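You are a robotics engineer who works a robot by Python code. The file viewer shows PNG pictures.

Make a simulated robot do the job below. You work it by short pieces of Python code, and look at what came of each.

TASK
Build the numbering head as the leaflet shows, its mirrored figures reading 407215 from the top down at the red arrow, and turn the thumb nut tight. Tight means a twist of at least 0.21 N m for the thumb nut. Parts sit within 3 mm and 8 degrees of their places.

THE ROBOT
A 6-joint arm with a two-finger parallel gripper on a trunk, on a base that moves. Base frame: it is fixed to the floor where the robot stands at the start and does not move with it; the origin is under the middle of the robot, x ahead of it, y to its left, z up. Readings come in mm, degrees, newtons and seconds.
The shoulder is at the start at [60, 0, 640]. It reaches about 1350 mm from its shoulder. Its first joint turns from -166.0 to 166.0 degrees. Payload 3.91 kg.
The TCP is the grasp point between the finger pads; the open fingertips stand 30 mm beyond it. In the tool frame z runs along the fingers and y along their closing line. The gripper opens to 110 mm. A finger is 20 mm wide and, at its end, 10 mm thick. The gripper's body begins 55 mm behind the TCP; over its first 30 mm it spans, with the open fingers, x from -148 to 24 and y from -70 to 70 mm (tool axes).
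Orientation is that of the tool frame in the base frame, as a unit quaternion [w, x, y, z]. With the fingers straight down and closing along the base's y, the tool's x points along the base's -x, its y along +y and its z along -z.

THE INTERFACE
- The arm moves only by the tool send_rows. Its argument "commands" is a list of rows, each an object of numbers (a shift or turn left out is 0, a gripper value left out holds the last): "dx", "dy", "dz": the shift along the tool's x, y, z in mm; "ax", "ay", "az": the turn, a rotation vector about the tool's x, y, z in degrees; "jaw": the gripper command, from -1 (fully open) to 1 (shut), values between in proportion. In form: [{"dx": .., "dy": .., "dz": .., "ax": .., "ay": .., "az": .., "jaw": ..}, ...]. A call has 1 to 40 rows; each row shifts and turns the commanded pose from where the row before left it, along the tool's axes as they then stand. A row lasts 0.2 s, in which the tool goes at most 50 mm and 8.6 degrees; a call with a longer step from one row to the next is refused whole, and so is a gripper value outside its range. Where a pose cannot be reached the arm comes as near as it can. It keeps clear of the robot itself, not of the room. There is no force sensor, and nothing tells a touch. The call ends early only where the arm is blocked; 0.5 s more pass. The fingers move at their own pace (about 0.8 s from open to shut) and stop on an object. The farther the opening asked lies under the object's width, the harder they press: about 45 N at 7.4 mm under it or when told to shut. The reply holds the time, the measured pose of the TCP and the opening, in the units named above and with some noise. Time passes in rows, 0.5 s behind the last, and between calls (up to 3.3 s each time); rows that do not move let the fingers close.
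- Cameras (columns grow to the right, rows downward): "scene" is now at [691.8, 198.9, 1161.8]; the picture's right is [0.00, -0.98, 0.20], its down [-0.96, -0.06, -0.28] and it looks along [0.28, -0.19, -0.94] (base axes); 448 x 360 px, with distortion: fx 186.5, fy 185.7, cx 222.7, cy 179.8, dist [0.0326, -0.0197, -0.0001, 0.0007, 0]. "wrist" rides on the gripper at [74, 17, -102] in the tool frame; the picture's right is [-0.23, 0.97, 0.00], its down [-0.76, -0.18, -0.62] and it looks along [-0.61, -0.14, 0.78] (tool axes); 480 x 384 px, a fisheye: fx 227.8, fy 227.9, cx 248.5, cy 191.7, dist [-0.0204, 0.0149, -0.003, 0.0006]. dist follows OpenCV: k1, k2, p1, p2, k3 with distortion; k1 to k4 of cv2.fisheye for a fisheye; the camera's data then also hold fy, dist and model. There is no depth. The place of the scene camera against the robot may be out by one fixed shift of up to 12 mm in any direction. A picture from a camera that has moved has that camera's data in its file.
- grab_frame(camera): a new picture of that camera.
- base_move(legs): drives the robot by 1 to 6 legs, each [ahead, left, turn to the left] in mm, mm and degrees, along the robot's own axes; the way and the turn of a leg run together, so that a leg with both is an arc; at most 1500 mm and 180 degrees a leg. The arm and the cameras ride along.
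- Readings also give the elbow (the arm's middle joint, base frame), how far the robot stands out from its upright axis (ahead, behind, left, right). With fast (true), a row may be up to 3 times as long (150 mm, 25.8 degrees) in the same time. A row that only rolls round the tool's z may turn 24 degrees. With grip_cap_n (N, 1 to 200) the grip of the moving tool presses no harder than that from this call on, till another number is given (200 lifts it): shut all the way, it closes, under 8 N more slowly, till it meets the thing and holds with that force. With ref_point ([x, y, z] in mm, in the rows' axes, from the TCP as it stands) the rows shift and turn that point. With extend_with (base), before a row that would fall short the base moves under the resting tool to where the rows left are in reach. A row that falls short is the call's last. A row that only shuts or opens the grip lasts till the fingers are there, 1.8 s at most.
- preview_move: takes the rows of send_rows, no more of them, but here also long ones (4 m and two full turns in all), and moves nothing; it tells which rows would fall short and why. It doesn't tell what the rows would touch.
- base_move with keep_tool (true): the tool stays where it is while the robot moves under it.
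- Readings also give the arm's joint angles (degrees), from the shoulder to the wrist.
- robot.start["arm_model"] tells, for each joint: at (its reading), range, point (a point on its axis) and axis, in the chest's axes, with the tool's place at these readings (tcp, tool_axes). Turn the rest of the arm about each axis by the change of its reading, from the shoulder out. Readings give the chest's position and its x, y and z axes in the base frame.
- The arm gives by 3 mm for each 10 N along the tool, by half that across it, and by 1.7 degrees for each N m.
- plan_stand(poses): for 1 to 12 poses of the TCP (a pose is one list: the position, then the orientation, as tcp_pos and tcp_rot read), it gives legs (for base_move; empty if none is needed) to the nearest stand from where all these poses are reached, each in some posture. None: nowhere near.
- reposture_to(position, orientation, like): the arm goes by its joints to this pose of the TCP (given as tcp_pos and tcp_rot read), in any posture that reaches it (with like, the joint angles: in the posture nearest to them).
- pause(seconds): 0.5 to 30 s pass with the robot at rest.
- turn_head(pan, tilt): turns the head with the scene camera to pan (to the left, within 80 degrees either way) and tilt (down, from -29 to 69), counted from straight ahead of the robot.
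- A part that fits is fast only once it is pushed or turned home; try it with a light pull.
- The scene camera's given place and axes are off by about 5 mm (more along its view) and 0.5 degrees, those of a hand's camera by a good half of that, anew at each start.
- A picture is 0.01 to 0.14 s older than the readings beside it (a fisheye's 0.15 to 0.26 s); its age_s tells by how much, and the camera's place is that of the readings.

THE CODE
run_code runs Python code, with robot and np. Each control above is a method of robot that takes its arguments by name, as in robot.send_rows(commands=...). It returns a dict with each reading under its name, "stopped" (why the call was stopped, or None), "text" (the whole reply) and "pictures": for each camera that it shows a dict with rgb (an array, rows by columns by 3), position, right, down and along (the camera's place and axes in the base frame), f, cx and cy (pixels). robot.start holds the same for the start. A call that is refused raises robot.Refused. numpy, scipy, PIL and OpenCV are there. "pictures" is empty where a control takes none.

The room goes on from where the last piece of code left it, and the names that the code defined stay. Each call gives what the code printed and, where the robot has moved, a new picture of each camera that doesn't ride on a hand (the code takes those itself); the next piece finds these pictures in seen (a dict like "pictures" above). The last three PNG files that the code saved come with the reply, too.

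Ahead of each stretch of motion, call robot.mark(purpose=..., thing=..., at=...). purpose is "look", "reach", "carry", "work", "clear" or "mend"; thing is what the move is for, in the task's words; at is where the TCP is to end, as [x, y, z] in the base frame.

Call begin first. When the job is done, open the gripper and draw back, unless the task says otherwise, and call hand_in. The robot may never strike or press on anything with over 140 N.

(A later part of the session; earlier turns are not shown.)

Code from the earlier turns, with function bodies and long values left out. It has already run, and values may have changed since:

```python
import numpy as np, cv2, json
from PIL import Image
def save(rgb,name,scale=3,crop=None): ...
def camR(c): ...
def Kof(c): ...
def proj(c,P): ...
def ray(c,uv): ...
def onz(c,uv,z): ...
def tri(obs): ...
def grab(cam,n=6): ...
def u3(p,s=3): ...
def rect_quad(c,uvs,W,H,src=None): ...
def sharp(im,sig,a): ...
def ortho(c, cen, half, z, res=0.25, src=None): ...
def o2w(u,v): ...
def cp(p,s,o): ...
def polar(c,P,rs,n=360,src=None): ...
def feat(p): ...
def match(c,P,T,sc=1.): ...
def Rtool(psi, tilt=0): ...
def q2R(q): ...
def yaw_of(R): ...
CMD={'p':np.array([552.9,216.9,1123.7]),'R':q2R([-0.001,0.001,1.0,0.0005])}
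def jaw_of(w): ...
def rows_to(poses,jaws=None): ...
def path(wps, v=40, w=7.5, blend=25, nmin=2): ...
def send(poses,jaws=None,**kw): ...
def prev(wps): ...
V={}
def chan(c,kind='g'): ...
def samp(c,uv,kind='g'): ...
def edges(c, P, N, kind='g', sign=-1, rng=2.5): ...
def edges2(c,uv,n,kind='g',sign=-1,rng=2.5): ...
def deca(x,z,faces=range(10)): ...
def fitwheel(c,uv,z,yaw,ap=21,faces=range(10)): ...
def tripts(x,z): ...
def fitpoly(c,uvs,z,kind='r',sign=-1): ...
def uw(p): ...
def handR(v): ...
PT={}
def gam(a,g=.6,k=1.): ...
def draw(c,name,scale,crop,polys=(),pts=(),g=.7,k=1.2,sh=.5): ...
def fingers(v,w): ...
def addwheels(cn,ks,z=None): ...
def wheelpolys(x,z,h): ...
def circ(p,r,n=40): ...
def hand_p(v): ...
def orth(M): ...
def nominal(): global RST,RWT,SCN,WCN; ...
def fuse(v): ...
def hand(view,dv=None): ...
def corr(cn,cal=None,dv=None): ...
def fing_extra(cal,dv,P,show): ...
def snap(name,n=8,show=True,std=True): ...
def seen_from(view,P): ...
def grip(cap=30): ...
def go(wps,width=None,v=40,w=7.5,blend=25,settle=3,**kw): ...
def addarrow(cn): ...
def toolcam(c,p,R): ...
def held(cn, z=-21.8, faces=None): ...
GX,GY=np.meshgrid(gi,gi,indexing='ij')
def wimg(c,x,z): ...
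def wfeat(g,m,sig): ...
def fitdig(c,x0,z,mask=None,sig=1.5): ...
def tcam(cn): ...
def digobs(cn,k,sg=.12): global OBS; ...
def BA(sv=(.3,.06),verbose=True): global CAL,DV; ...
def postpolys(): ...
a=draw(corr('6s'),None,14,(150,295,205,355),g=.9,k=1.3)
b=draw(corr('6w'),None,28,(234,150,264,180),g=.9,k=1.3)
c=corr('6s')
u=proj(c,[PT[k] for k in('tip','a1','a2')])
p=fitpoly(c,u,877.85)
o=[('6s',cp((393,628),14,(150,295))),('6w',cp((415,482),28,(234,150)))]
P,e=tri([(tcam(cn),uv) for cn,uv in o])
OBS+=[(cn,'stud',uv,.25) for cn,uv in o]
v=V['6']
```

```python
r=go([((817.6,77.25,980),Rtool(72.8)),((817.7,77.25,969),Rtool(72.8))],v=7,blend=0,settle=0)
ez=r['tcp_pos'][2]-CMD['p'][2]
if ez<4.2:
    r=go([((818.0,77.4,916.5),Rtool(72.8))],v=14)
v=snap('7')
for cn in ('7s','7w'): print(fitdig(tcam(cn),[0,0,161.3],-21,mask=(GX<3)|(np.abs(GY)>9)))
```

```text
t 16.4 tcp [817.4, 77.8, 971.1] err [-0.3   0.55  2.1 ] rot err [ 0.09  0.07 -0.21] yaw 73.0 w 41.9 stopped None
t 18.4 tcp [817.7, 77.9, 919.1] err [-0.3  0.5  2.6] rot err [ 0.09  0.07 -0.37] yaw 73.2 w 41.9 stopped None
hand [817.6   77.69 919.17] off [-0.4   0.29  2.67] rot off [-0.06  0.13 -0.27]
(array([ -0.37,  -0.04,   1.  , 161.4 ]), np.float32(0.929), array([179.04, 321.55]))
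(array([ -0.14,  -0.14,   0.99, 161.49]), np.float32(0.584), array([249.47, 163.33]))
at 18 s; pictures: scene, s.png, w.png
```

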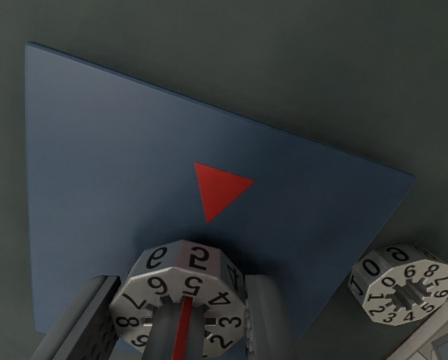

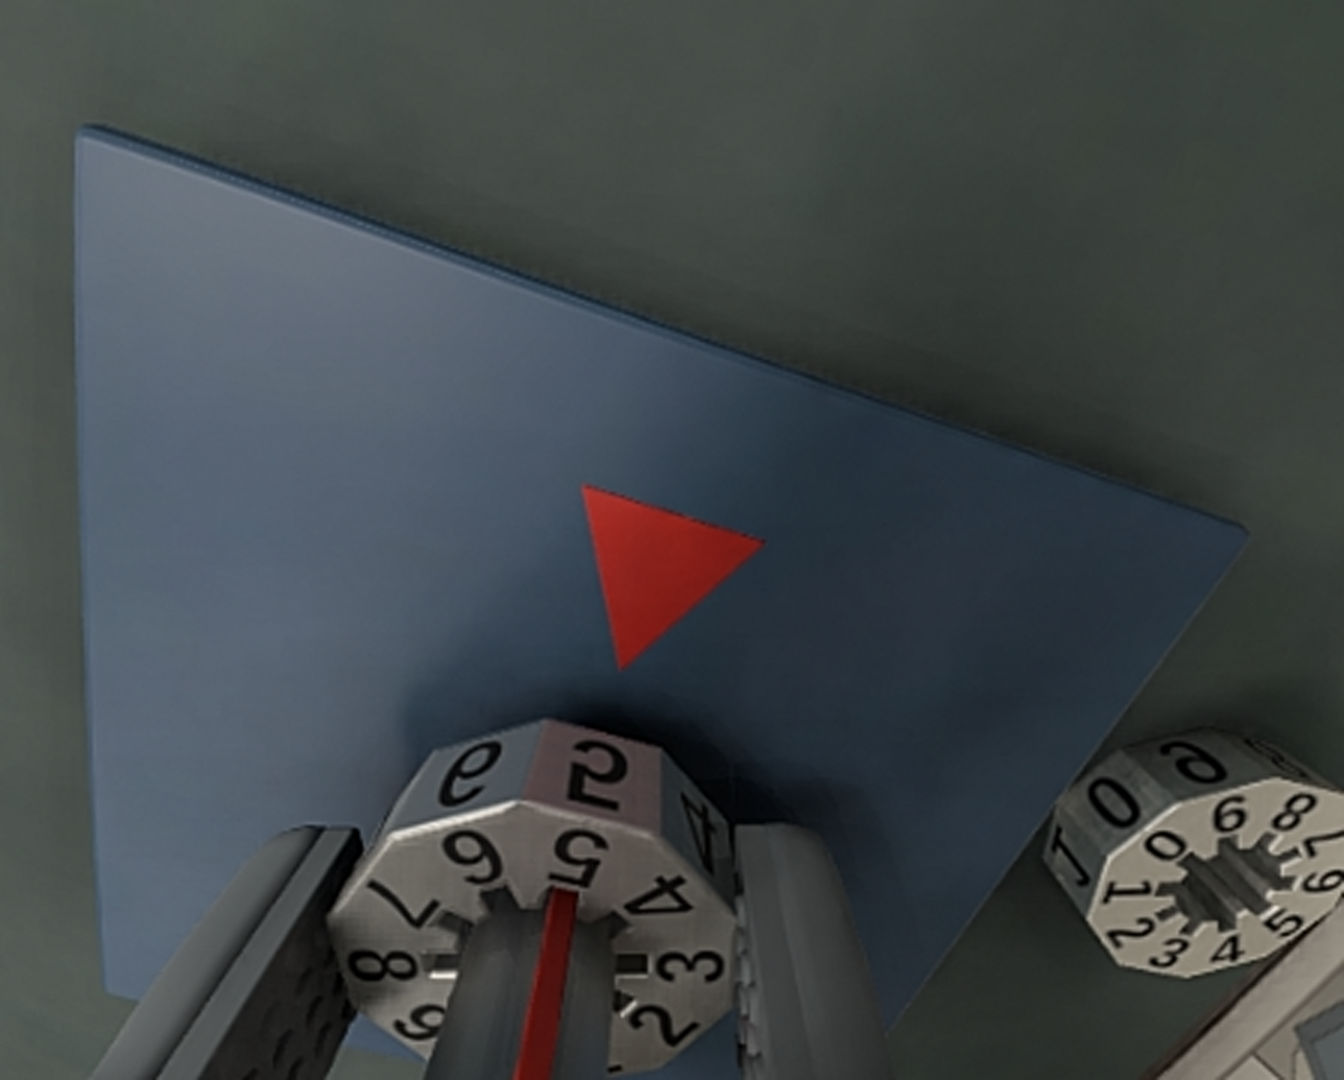

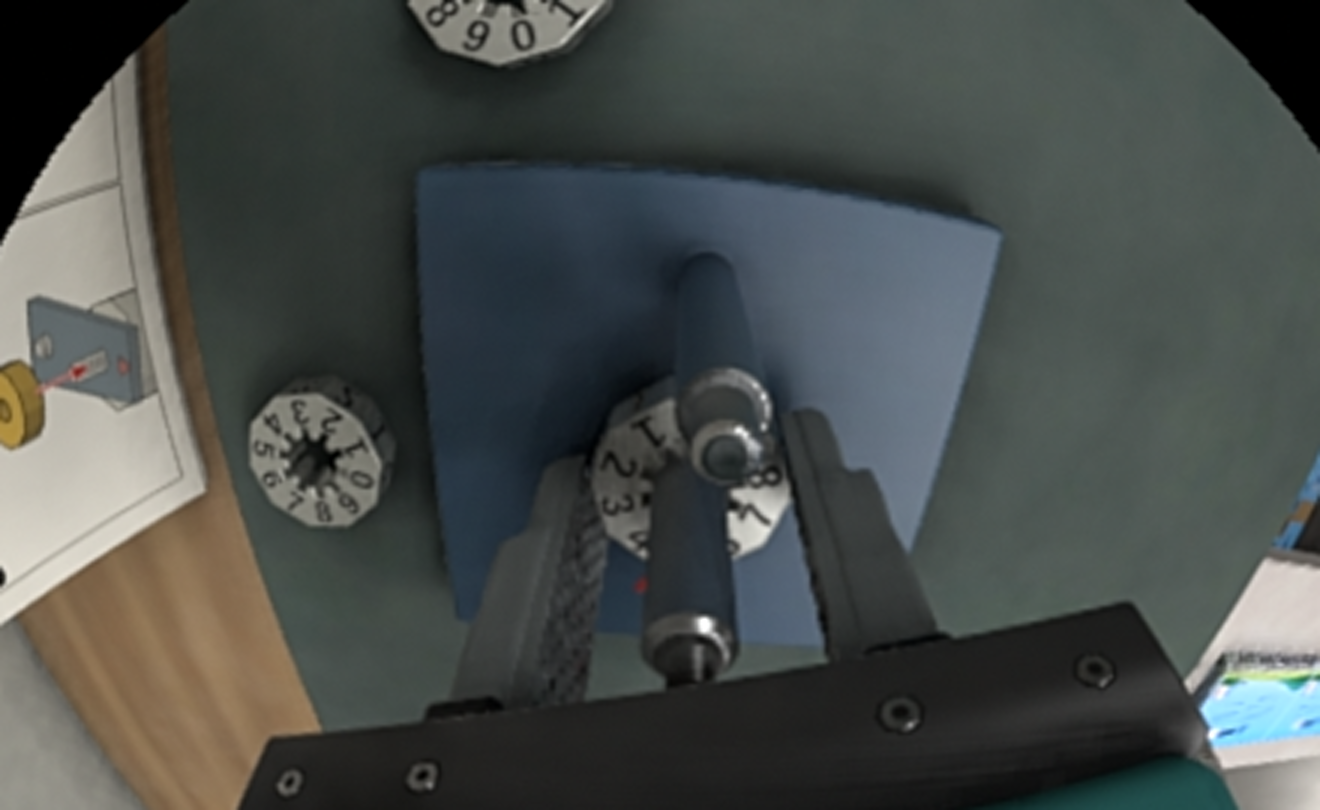

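```python
robot.mark(purpose='clear',thing='first wheel (5)',at=[817.6,77.6,918])
p=np.array([818.0,77.4,915.2]); R=Rtool(72.8)
r=send([(p,R)]*5,[None,None,jaw_of(56),None,None])
v=snap('8')
def stackcheck(cn,z,yaw,mask=None):
    c=corr(cn); x,q,p=fitdig(c,[*PT['sh'][:2],yaw],z,mask)
    d=ray(c,p)[0]; t=(PT['sh'][:2]-c['position'][:2])@d[:2]/(d[:2]@d[:2]); print(cn,x,q,'on the axis at',c['position']+t*d)
stackcheck('8s',890,54.3-180,(GX<3)|(np.abs(GY)>9))
```

```text
t 19.6 tcp [816.9, 78.3, 917.2] err [-1.1  0.9  2. ] rot err [ 0.09  0.07 -0.37] yaw 73.2 w 55.5 stopped None
hand [817.03  78.27 917.07] off [-0.97  0.87  1.87] rot off [-0.08  0.12 -0.3 ]
8s [ 817.47   77.68    1.   -125.49] 0.947 on the axis at [817.4   77.55 889.89]
at 20 s; pictures: scene, s.png, w.png
```

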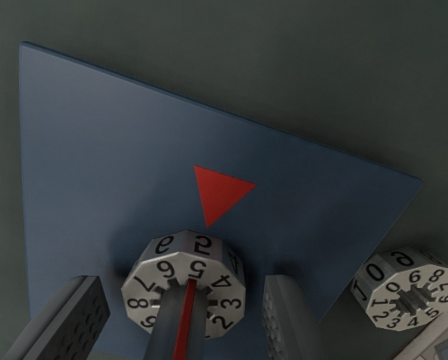

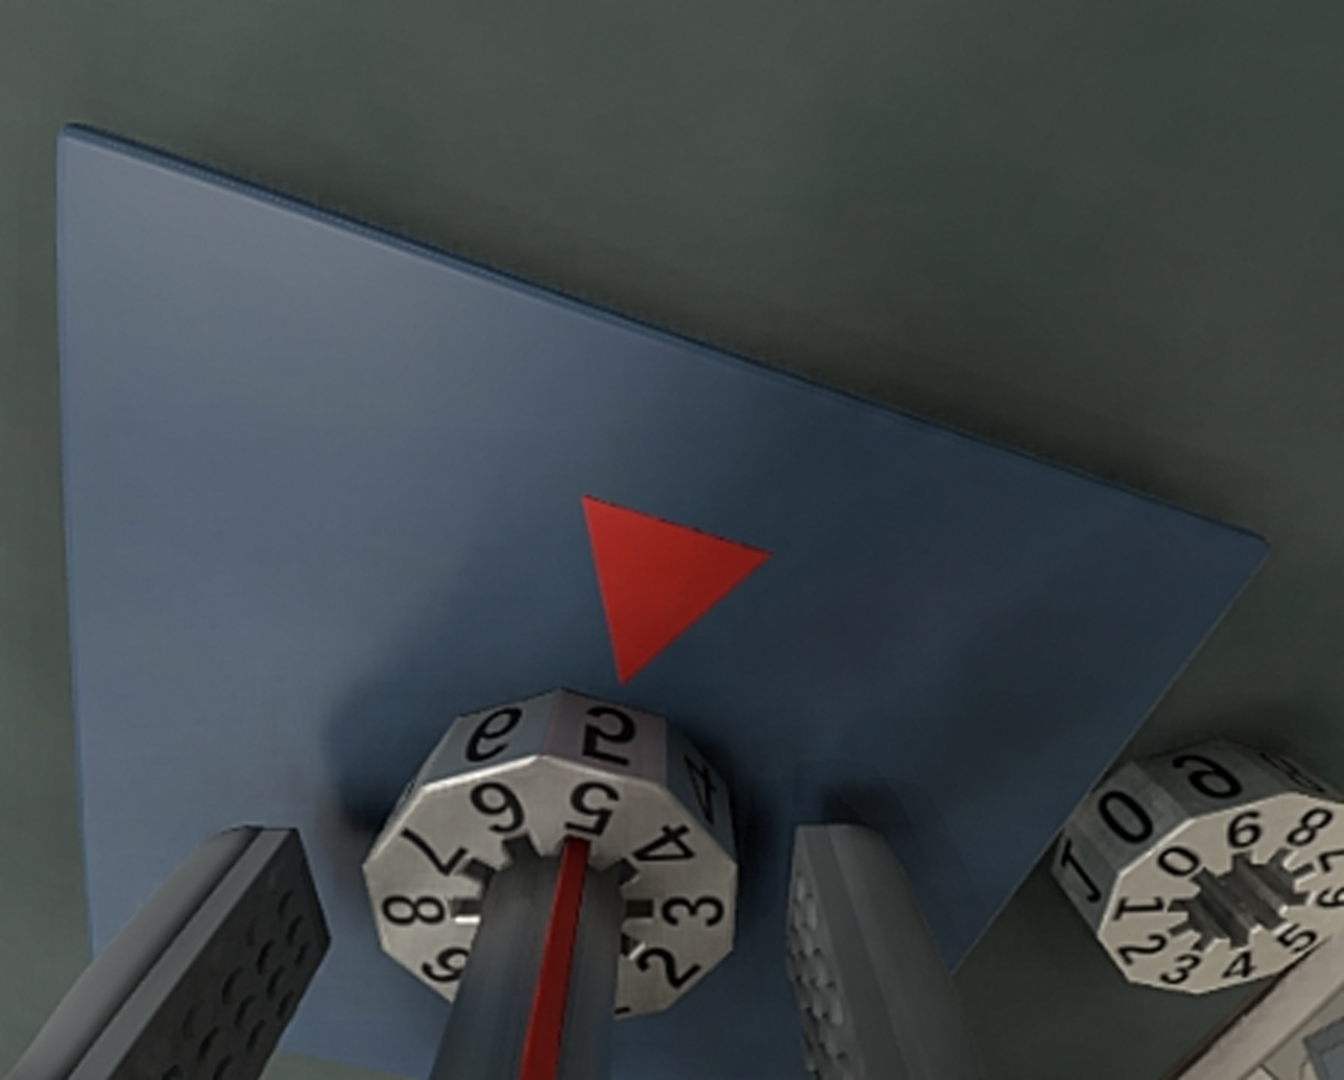

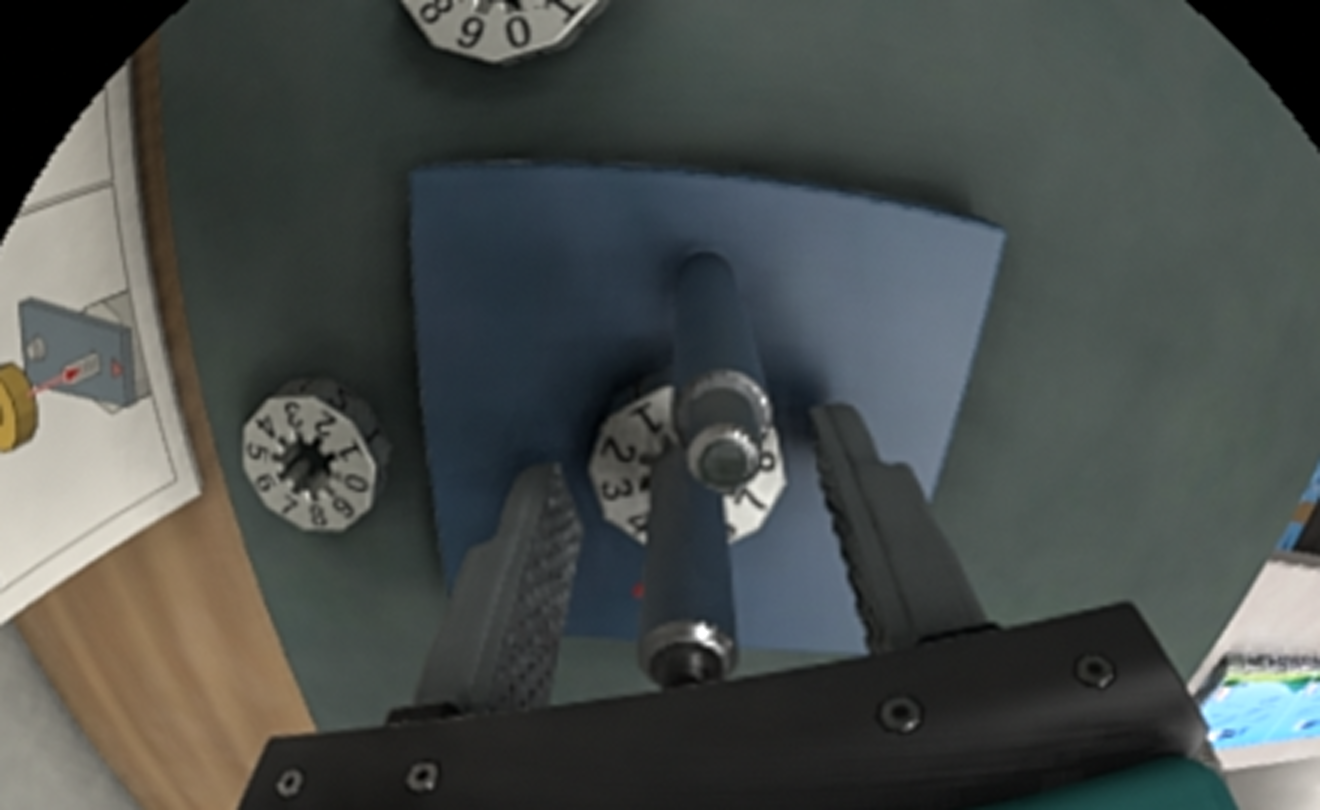

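```python
HP=(GX<3)|(np.abs(GY)>9)
def wheel_in_hand(view,digit,z=-21.5,a=-18.4,mask=None):
    o=[];y=[]
    for cam in 'sw':
        c=tcam(view+cam); x,q,p=fitdig(c,[0,0,a-36*digit],z,mask); o.append((c,p)); y.append((round(x[3]+36*digit,2),float(q)))
    P,e=tri(o); print('wheel in hand (to head, tool y, up)',P,e,'figure at',y); return P,y[0][0]
robot.mark(purpose='reach',thing='second wheel (1)',at=[928.9,314.4,895.5])
r=go([((822,90,950),Rtool(72.8)),((845,150,965),Rtool(78)),((930,312,940),Rtool(100.4)),((931.2,314.8,893.3),Rtool(100.4))],blend=20,settle=2)
v=snap('9'); wheel_in_hand('9',1)
```

```text
t 22.6 tcp [931.7, 315.1, 894.8] err [0.5 0.3 1.5] rot err [-0.16 -0.01  0.01] yaw -259.6 w 55.5 stopped None
hand [931.32 314.73 895.16] off [ 0.12 -0.07  1.86] rot off [-0.18  0.03  0.03]
wheel in hand (to head, tool y, up) [ -0.71   2.21 -21.79] [array([0.4, 0.1]), array([ 0.2, -0. ])] figure at [(np.float64(-18.17), 0.968999981880188), (np.float64(-18.09), 0.9570000171661377)]
at 23 s; pictures: scene, s.png, w.png
```

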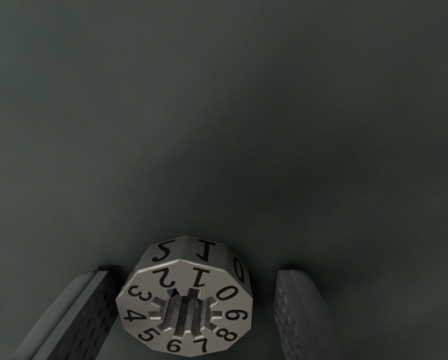

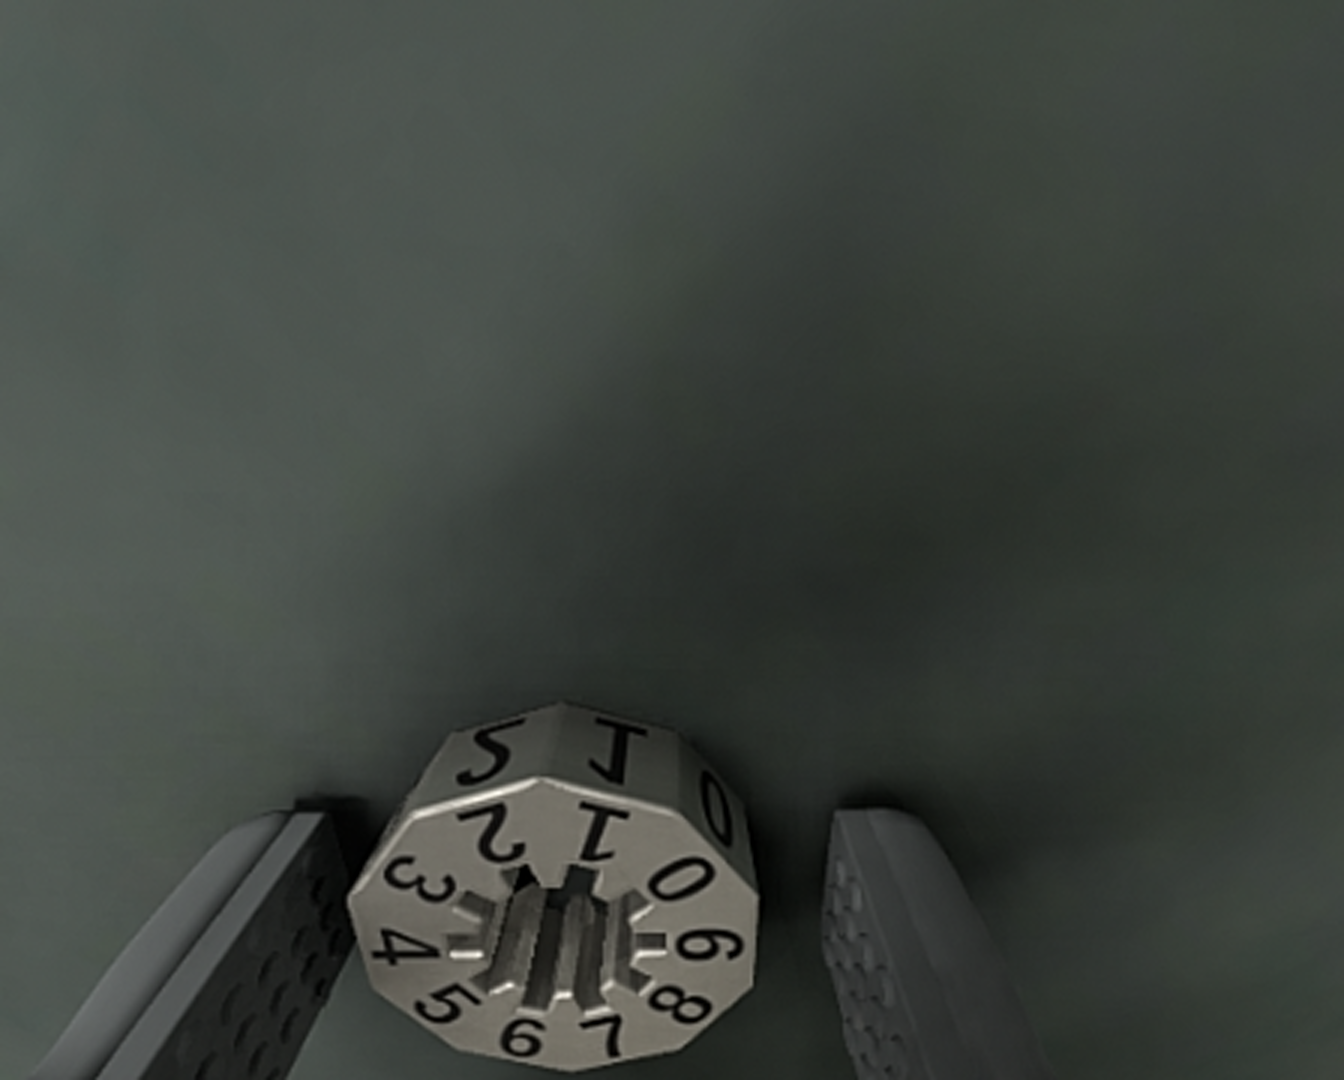

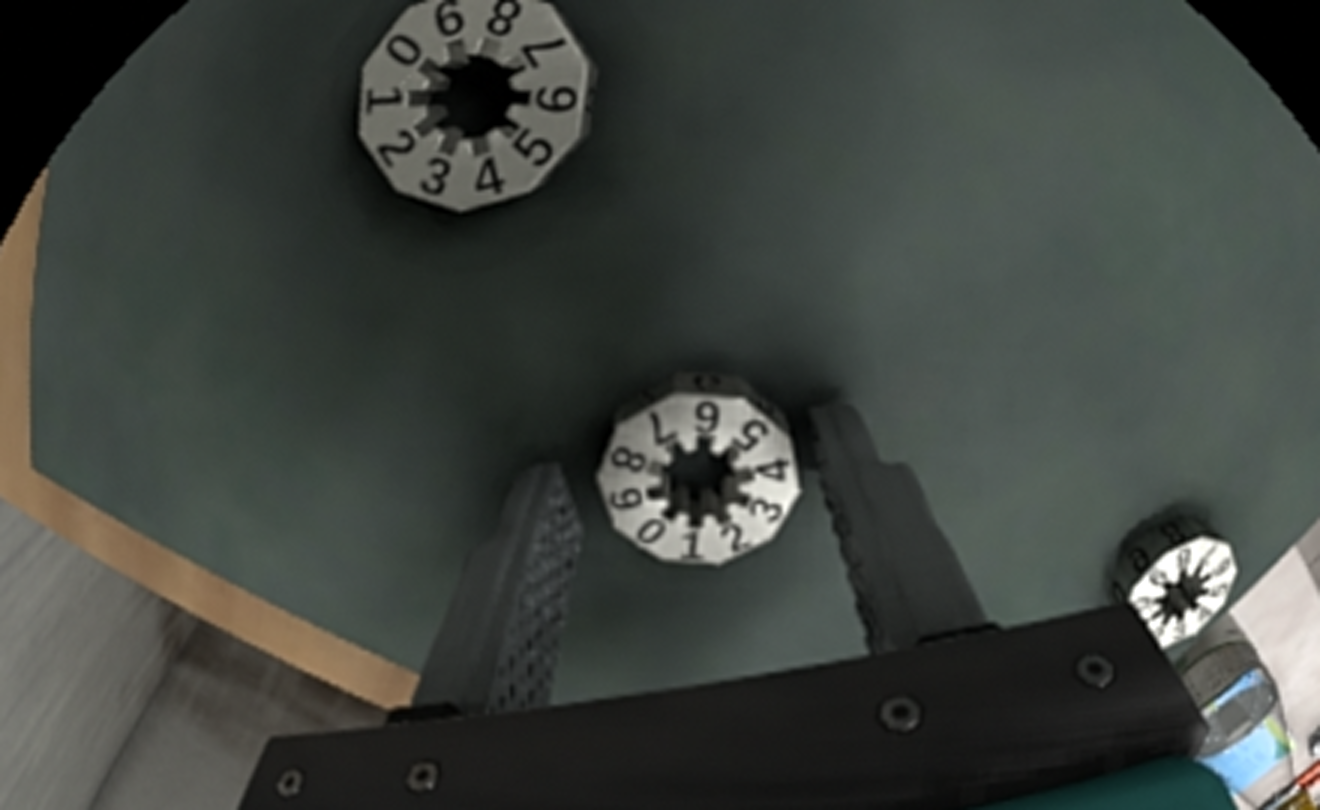

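```python
def yaw_of(R): return (np.degrees(np.arctan2(R[1,1],R[0,1]))-90+180)%360-180
def chain(segs,width=None,settle=3,**kw):
    # segs: list of (waypoints, v, blend, hold)
    keep=dict(CMD); ps=[]
    for wps,v,bl,hold in segs:
        q=path(wps,v,7.5,bl); ps+=q+[q[-1]]*hold; CMD['p'],CMD['R']=q[-1]
    CMD.update(keep); ps+=[ps[-1]]*settle
    return send(ps,None if width is None else [jaw_of(width)]*len(ps),**kw)
def gripshift(P,cap=30):
    p=CMD['p']+CMD['R']@np.array([-P[0],P[1],0.])
    return send([(p,CMD['R']),(p,CMD['R'])],[None,1.],grip_cap_n=cap)
r=gripshift([-0.5,2.0])
assert 40.5<r['width']<43
robot.mark(purpose='carry',thing='second wheel (1)',at=[817.5,77.4,924])
RP=Rtool(72.8)
r=chain([([(CMD['p']+[0,0,30],CMD['R']),((855,155,1016),Rtool(78)),((817.3,77.4,1018),RP)],40,25,1),([((817.3,77.4,984.5),RP)],14,0,0)])
v=snap('10',show=False); Pw,yw=wheel_in_hand('10',1,mask=(np.abs(GY)>6)|(GX>0))
def studview(view):
    a=draw(corr(view+'s'),None,14,(150,295,205,355),g=.9,k=1.3); b=draw(corr(view+'w'),None,28,(234,150,264,180),g=.9,k=1.3)
    Image.fromarray(np.hstack([a,b])).save('a.png')
def arrow_off(cn):
    c=corr(cn); Q=np.array([PT[k] for k in('tip','a1','a2')]); p=fitpoly(c,proj(c,Q),Q[:,2].mean()); p=fitpoly(c,p,Q[:,2].mean()); return (onz(c,p,Q[:,2].mean())-Q).mean(0)
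print(arrow_off('6s'),arrow_off('10s'))
studview('10'); save(v['s']['rgb'],'s.png',2)
```

```text
t 23.6 tcp [929.3, 313.3, 895.6] err [-0.02 -0.65  2.3 ] rot err [-0.34  0.13  0.01] yaw 100.4 w 41.7 stopped None
t 27.5 tcp [816.6, 78.2, 987.2] err [-0.7  0.8  2.7] rot err [ 0.07 -0.09 -0.37] yaw 73.2 w 41.7 stopped None
hand [817.08  77.84 987.31] off [-0.22  0.44  2.81] rot off [-0.02  0.05 -0.33]
wheel in hand (to head, tool y, up) [  1.14   0.15 -22.22] [array([0.2, 0. ]), array([ 0.1, -0. ])] figure at [(np.float64(-18.29), 0.9570000171661377), (np.float64(-18.06), 0.9459999799728394)]
[-0.33 -0.59 -0.  ] [ 0.17  0.02 -0.  ]
at 27 s; pictures: scene, a.png, s.png
```

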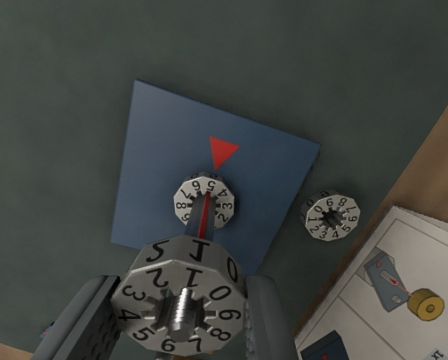

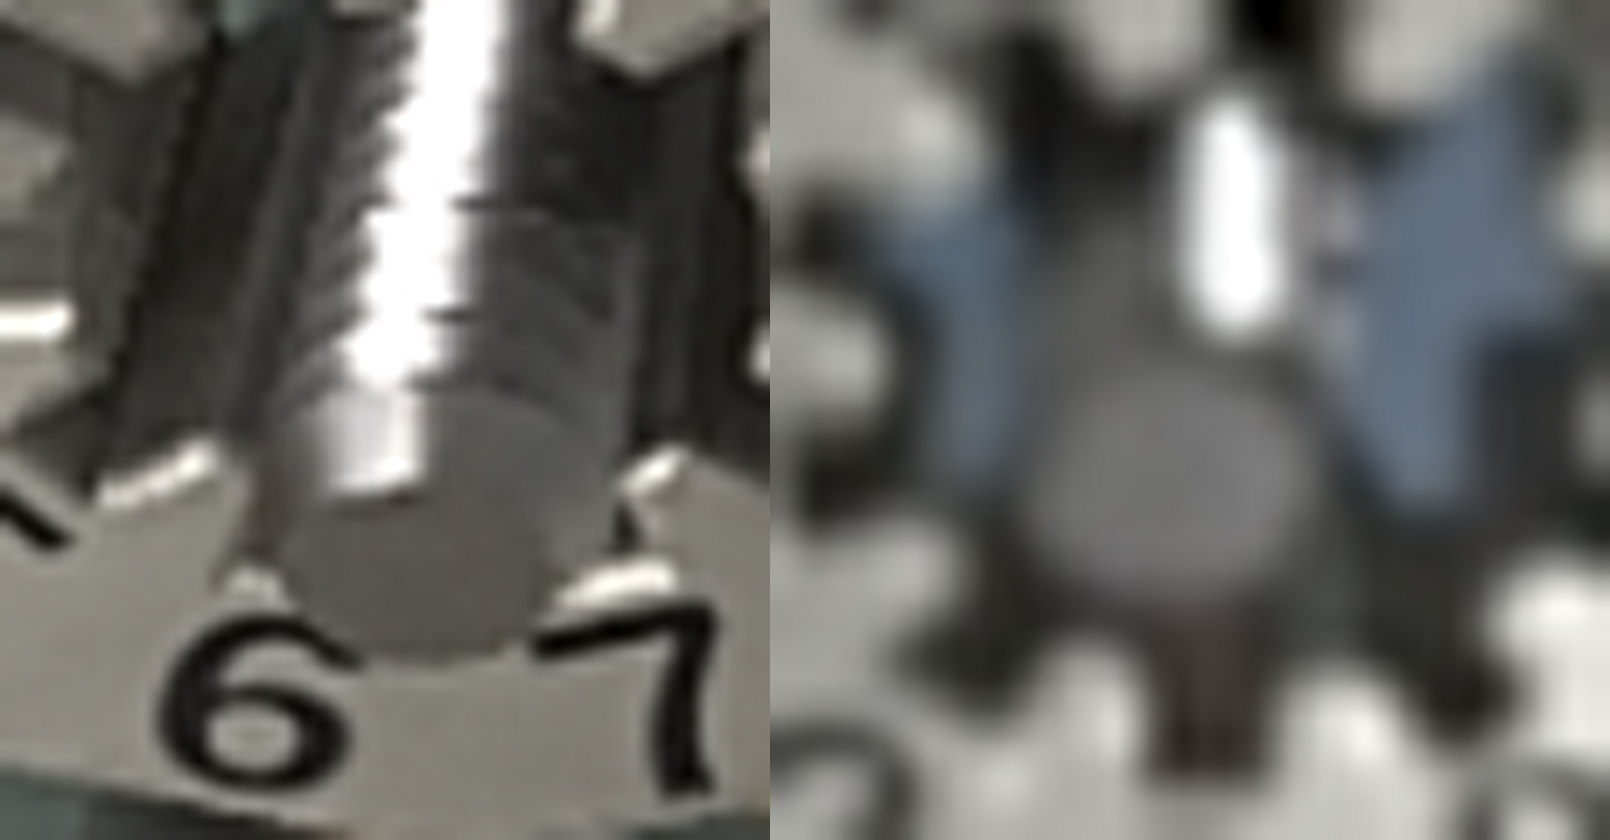

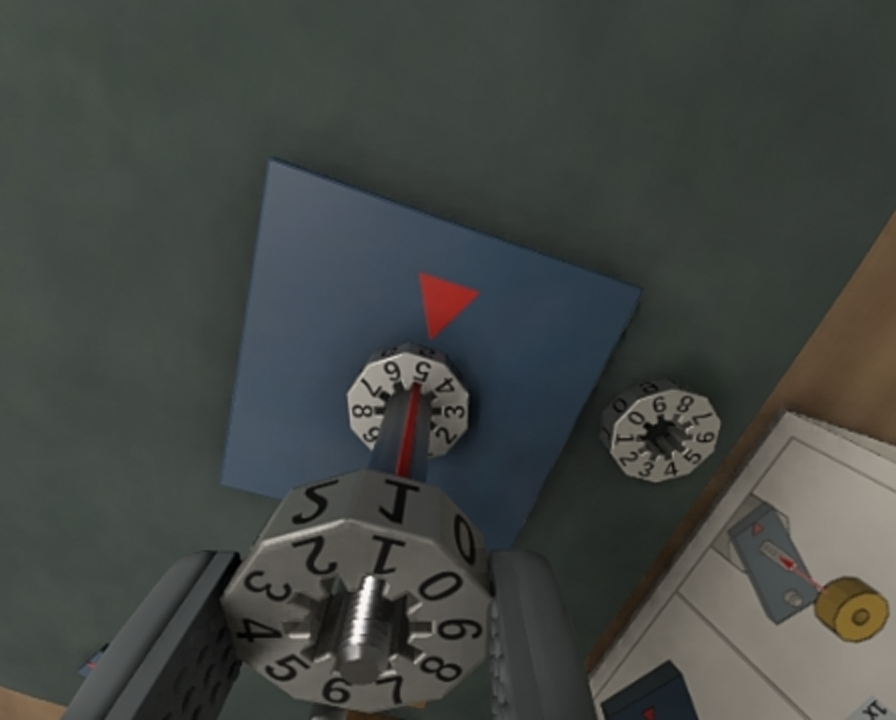

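```python
def insert(view,us,uw_,Pw,seat,press=1.5):
    P,e=tri([(tcam(view+'s'),cp(us,14,(150,295))),(tcam(view+'w'),cp(uw_,28,(234,150)))])
    d=P-Pw; R=CMD['R']; sh=R@np.array([-d[0],d[1],0.]); print('stud',P,e,'shift',sh)
    assert np.linalg.norm(sh)<4
    p=CMD['p']+sh; zoff=970.7-P[2]-CMD['p'][2]; zs=seat+12-Pw[2]-zoff; print('z offset',zoff,'seat cmd z',zs)
    z1=max(969.,zs-press)
    r=go([(p*[1,1,0]+[0,0,CMD['p'][2]-3.5],R),(p*[1,1,0]+[0.1,0,z1],R)],v=7,blend=0,settle=0)
    ez=r['tcp_pos'][2]-CMD['p'][2]
    if z1>zs-press and ez<4.3:
        r=go([(p*[1,1,0]+[0.3,0,zs+5],R),(p*[1,1,0]+[0.3,0,zs-press],R)],v=14,blend=0,settle=1)
    return r
r=insert('10',(415,577),(402,483),Pw,890.0)
v=snap('11'); stackcheck('11s',902,54.5-36,HP if False else (np.abs(GY)>9)|(GX>-3))
```

```text
stud [ -0.32  -1.04 -16.95] [array([0.3, 0. ]), array([ 0.2, -0. ])] shift [ 0.7  -1.75  0.  ]
z offset 3.146293365965448 seat cmd z 921.0704402704262
t 28.5 tcp [817.7, 76.6, 971.4] err [-0.4   0.95  2.4 ] rot err [ 0.    0.   -0.37] yaw 73.2 w 41.7 stopped None
t 29.8 tcp [816.3, 76.6, 923.8] err [-2.    0.95  4.23] rot err [ 0.    0.   -0.37] yaw 73.2 w 41.7 stopped None
hand [817.39  76.47 923.6 ] off [-0.91  0.82  4.03] rot off [-0.1   0.04 -0.32]
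11s [817.94  78.41   0.99  18.95] 0.876 on the axis at [817.44  77.53 901.34]
at 30 s; pictures: scene, s.png, w.png
```

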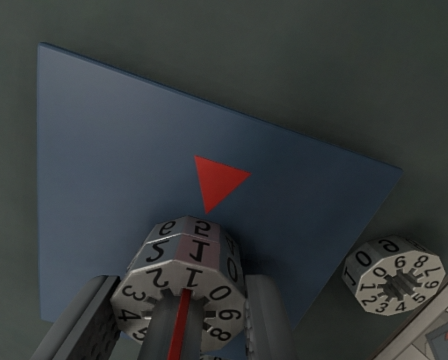

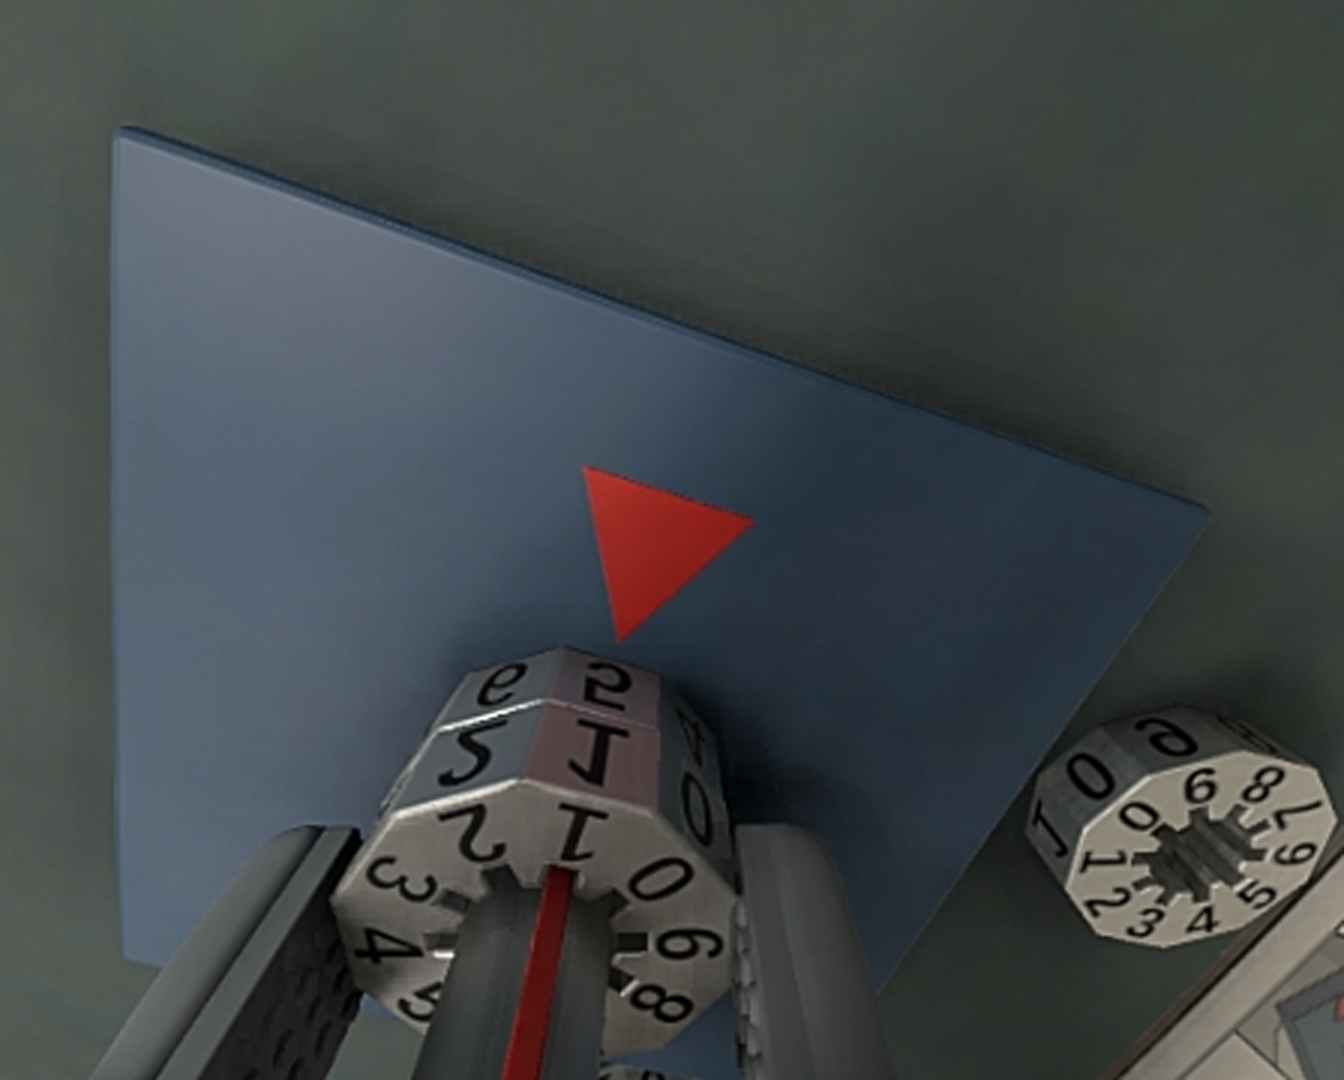

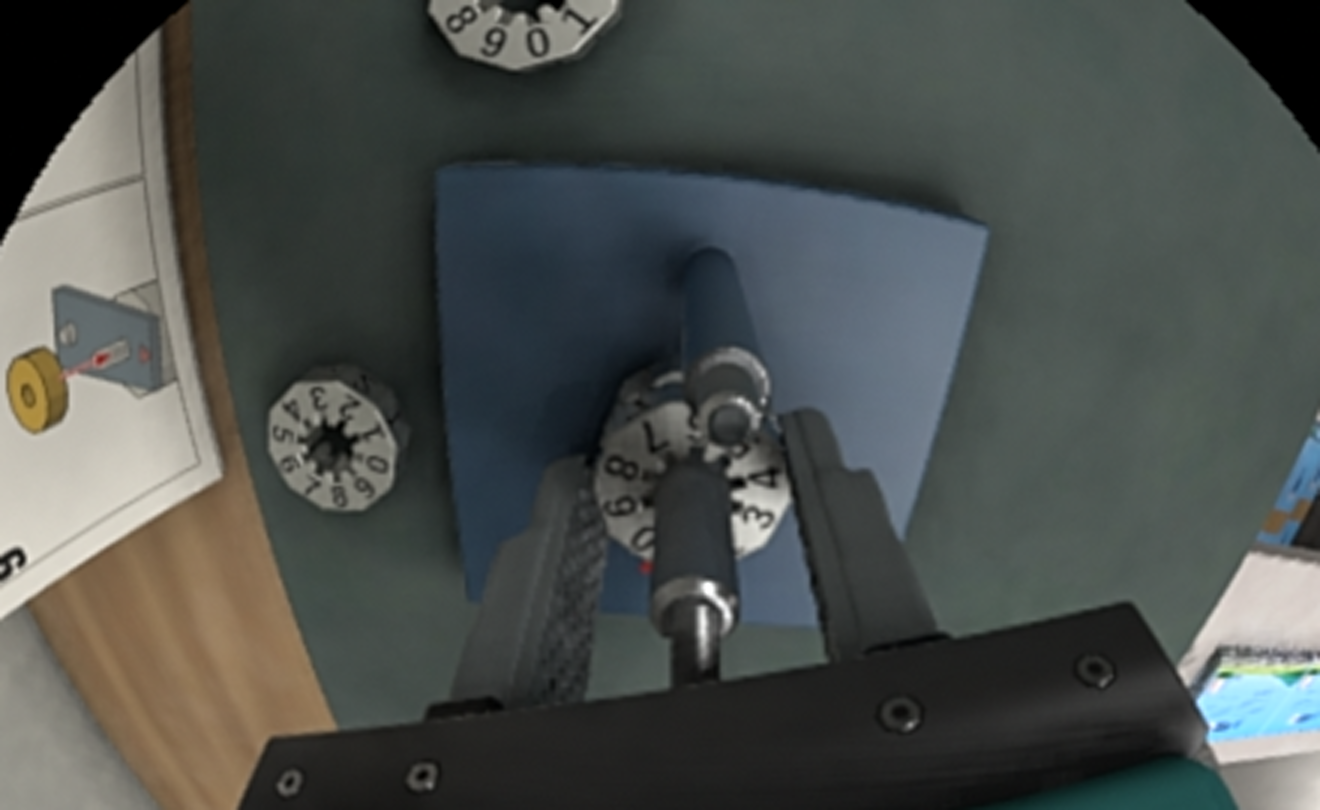

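```python
print('cap',tri([(corr('0w'),u3((1017,325),2.5)),(corr('1w'),uw((1318,255)))]))
print('foot',tri([(corr('0w'),u3((905,240),2.5)),(corr('1w'),uw((1105,178))),(corr('0s'),u3((280,288)))]))
print('side table corner',tri([(corr('0w'),u3((778,260),2.5)),(corr('1w'),uw((988,55))),(corr('0s'),u3((466,290)))]))
print('side table corner 2',tri([(corr('0w'),u3((972,367),2.5)),(corr('0s'),u3((80,15)))]))
```

```text
cap (array([653.43, 476.77, 908.14]), [array([-0.9, -0.4]), array([0.8, 1. ])])
foot (array([655.17, 479.76, 698.73]), [array([-1.4,  0. ]), array([0.5, 1.1]), array([-0.6,  0.8])])
side table corner (array([651.02, 340.04, 731.36]), [array([0.6, 0.7]), array([-3.3, -1.4]), array([-2.4,  1.5])])
side table corner 2 (array([827.18, 585.57, 685.12]), [array([-0.3, -0.2]), array([-0.6, -0.4])])
at 30 s; pictures: none, as the robot has not moved
```

```python
def release(thing,w=56):
    robot.mark(purpose='clear',thing=thing,at=[float(x) for x in CMD['p']+[0,0,4]])
    p=CMD['p']+[0,0,1.0]
    return send([(CMD['p'],CMD['R']),(p,CMD['R'])],[jaw_of(w),None])
r=release('second wheel (1)'); assert r['width']>52
robot.mark(purpose='reach',thing='third wheel (2)',at=[784.6,354.4,895.5])
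RA=Rtool(96.2)
r=go([((822,90,955),Rtool(72.8)),((826,140,968),Rtool(77)),((786,350,940),RA),((785.0,354.4,893.6),RA)],blend=20,settle=2)
v=snap('12'); Pw,yw=wheel_in_hand('12',2)
```

```text
t 31.4 tcp [816.9, 75.2, 922.2] err [-1.4  -0.45  1.63] rot err [-0.07  0.09 -0.37] yaw 73.2 w 55.7 stopped None
t 34.2 tcp [783.2, 353.1, 895.3] err [-1.8 -1.3  1.7] rot err [0.08 0.09 0.2 ] yaw 96.0 w 55.7 stopped None
hand [783.77 353.66 894.81] off [-1.23 -0.74  1.21] rot off [0.03 0.11 0.2 ]
wheel in hand (to head, tool y, up) [ -0.07  -0.22 -21.35] [array([-0.4, -0.1]), array([-0.2,  0. ])] figure at [(np.float64(-17.69), 0.9620000123977661), (np.float64(-17.87), 0.9449999928474426)]
at 34 s; pictures: scene, s.png, w.png
```

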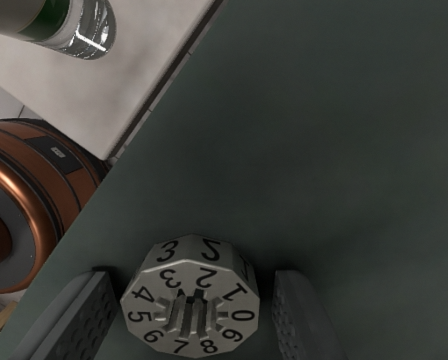

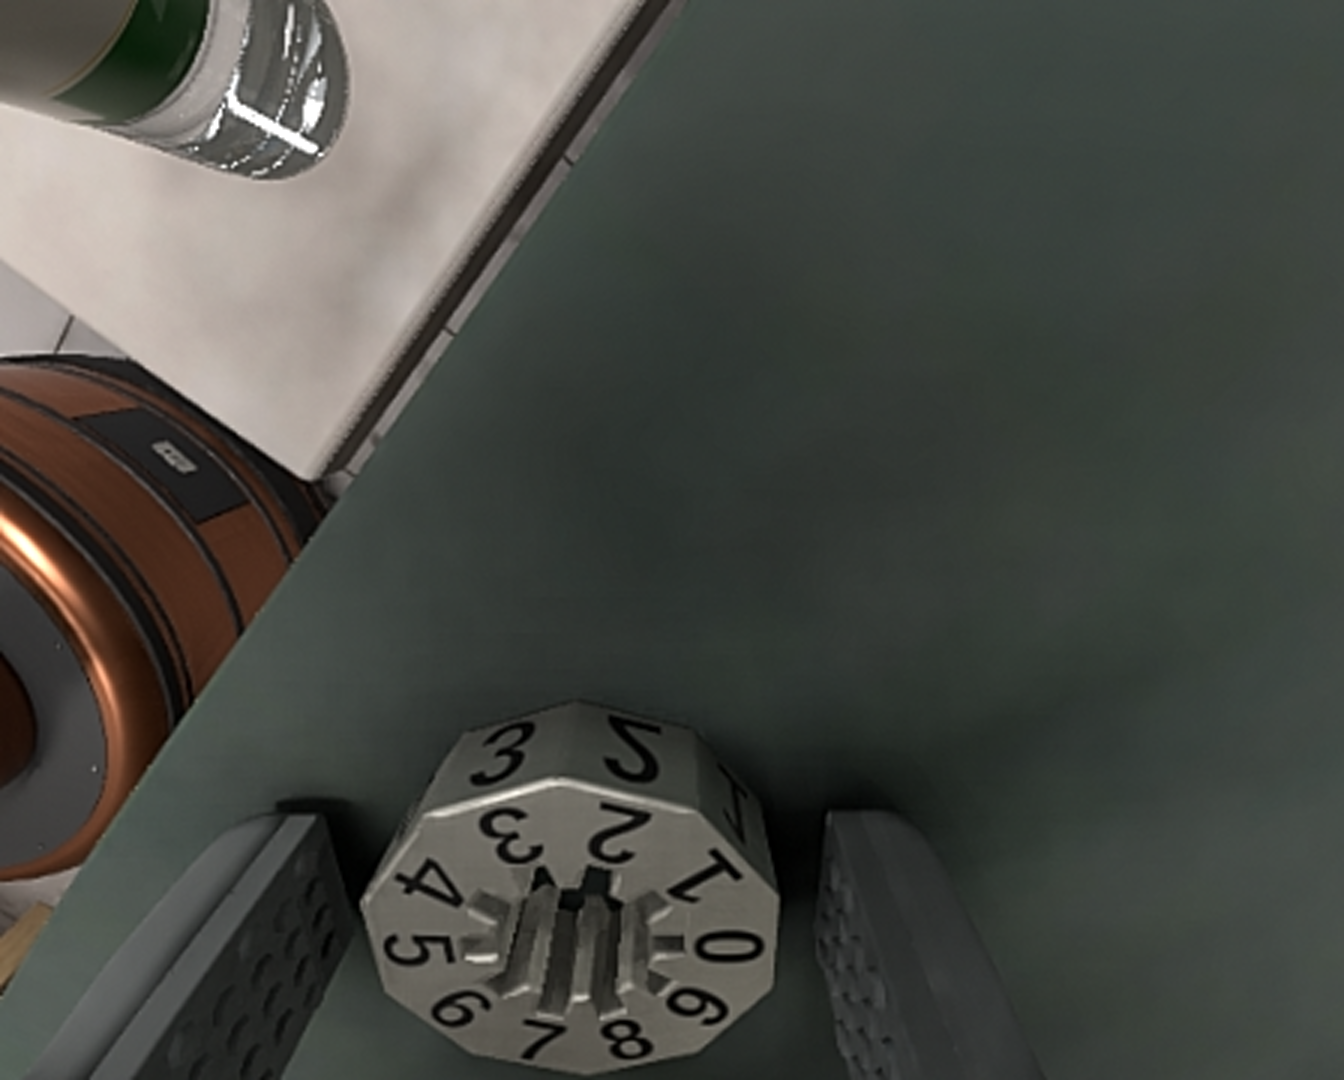

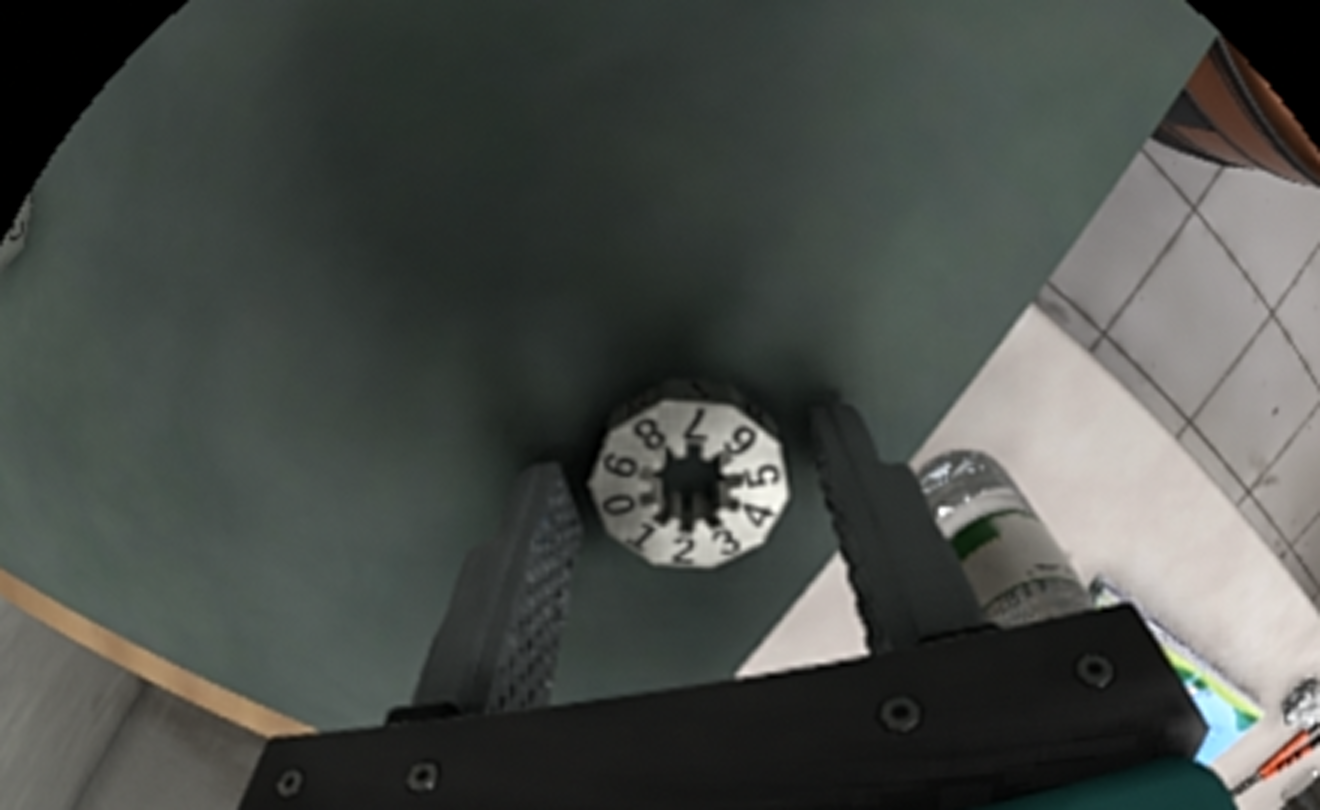

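```python
r=grip(); assert 40.5<r['width']<43
robot.mark(purpose='carry',thing='third wheel (2)',at=[817.5,77.4,935])
r=chain([([(CMD['p']+[0,0,30],CMD['R']),((808,155,1016),Rtool(78)),((817.9,77.0,1018),RP)],40,25,1),([((817.9,77.0,984.5),RP)],14,0,0)])
v=snap('13',show=False); Pw,yw=wheel_in_hand('13',2,mask=(np.abs(GY)>6)|(GX>0))
studview('13'); print(arrow_off('13s'))
```

```text
t 35.1 tcp [783.3, 352.8, 895.5] err [-1.7 -1.6  1.9] rot err [-0.01  0.16 -0.12] yaw 96.3 w 41.6 stopped None
t 38.8 tcp [816.8, 78.5, 985.6] err [-1.1  1.5  1.1] rot err [ 0.25  0.04 -0.21] yaw 73.0 w 41.6 stopped None
hand [816.25  78.47 984.85] off [-1.65  1.47  0.35] rot off [ 0.1   0.1  -0.14]
wheel in hand (to head, tool y, up) [  0.71   0.07 -21.12] [array([0.1, 0. ]), array([ 0.1, -0. ])] figure at [(np.float64(-17.95), 0.9300000071525574), (np.float64(-18.09), 0.9430000185966492)]
[-0.42 -0.17 -0.  ]
at 39 s; pictures: scene, a.png
```

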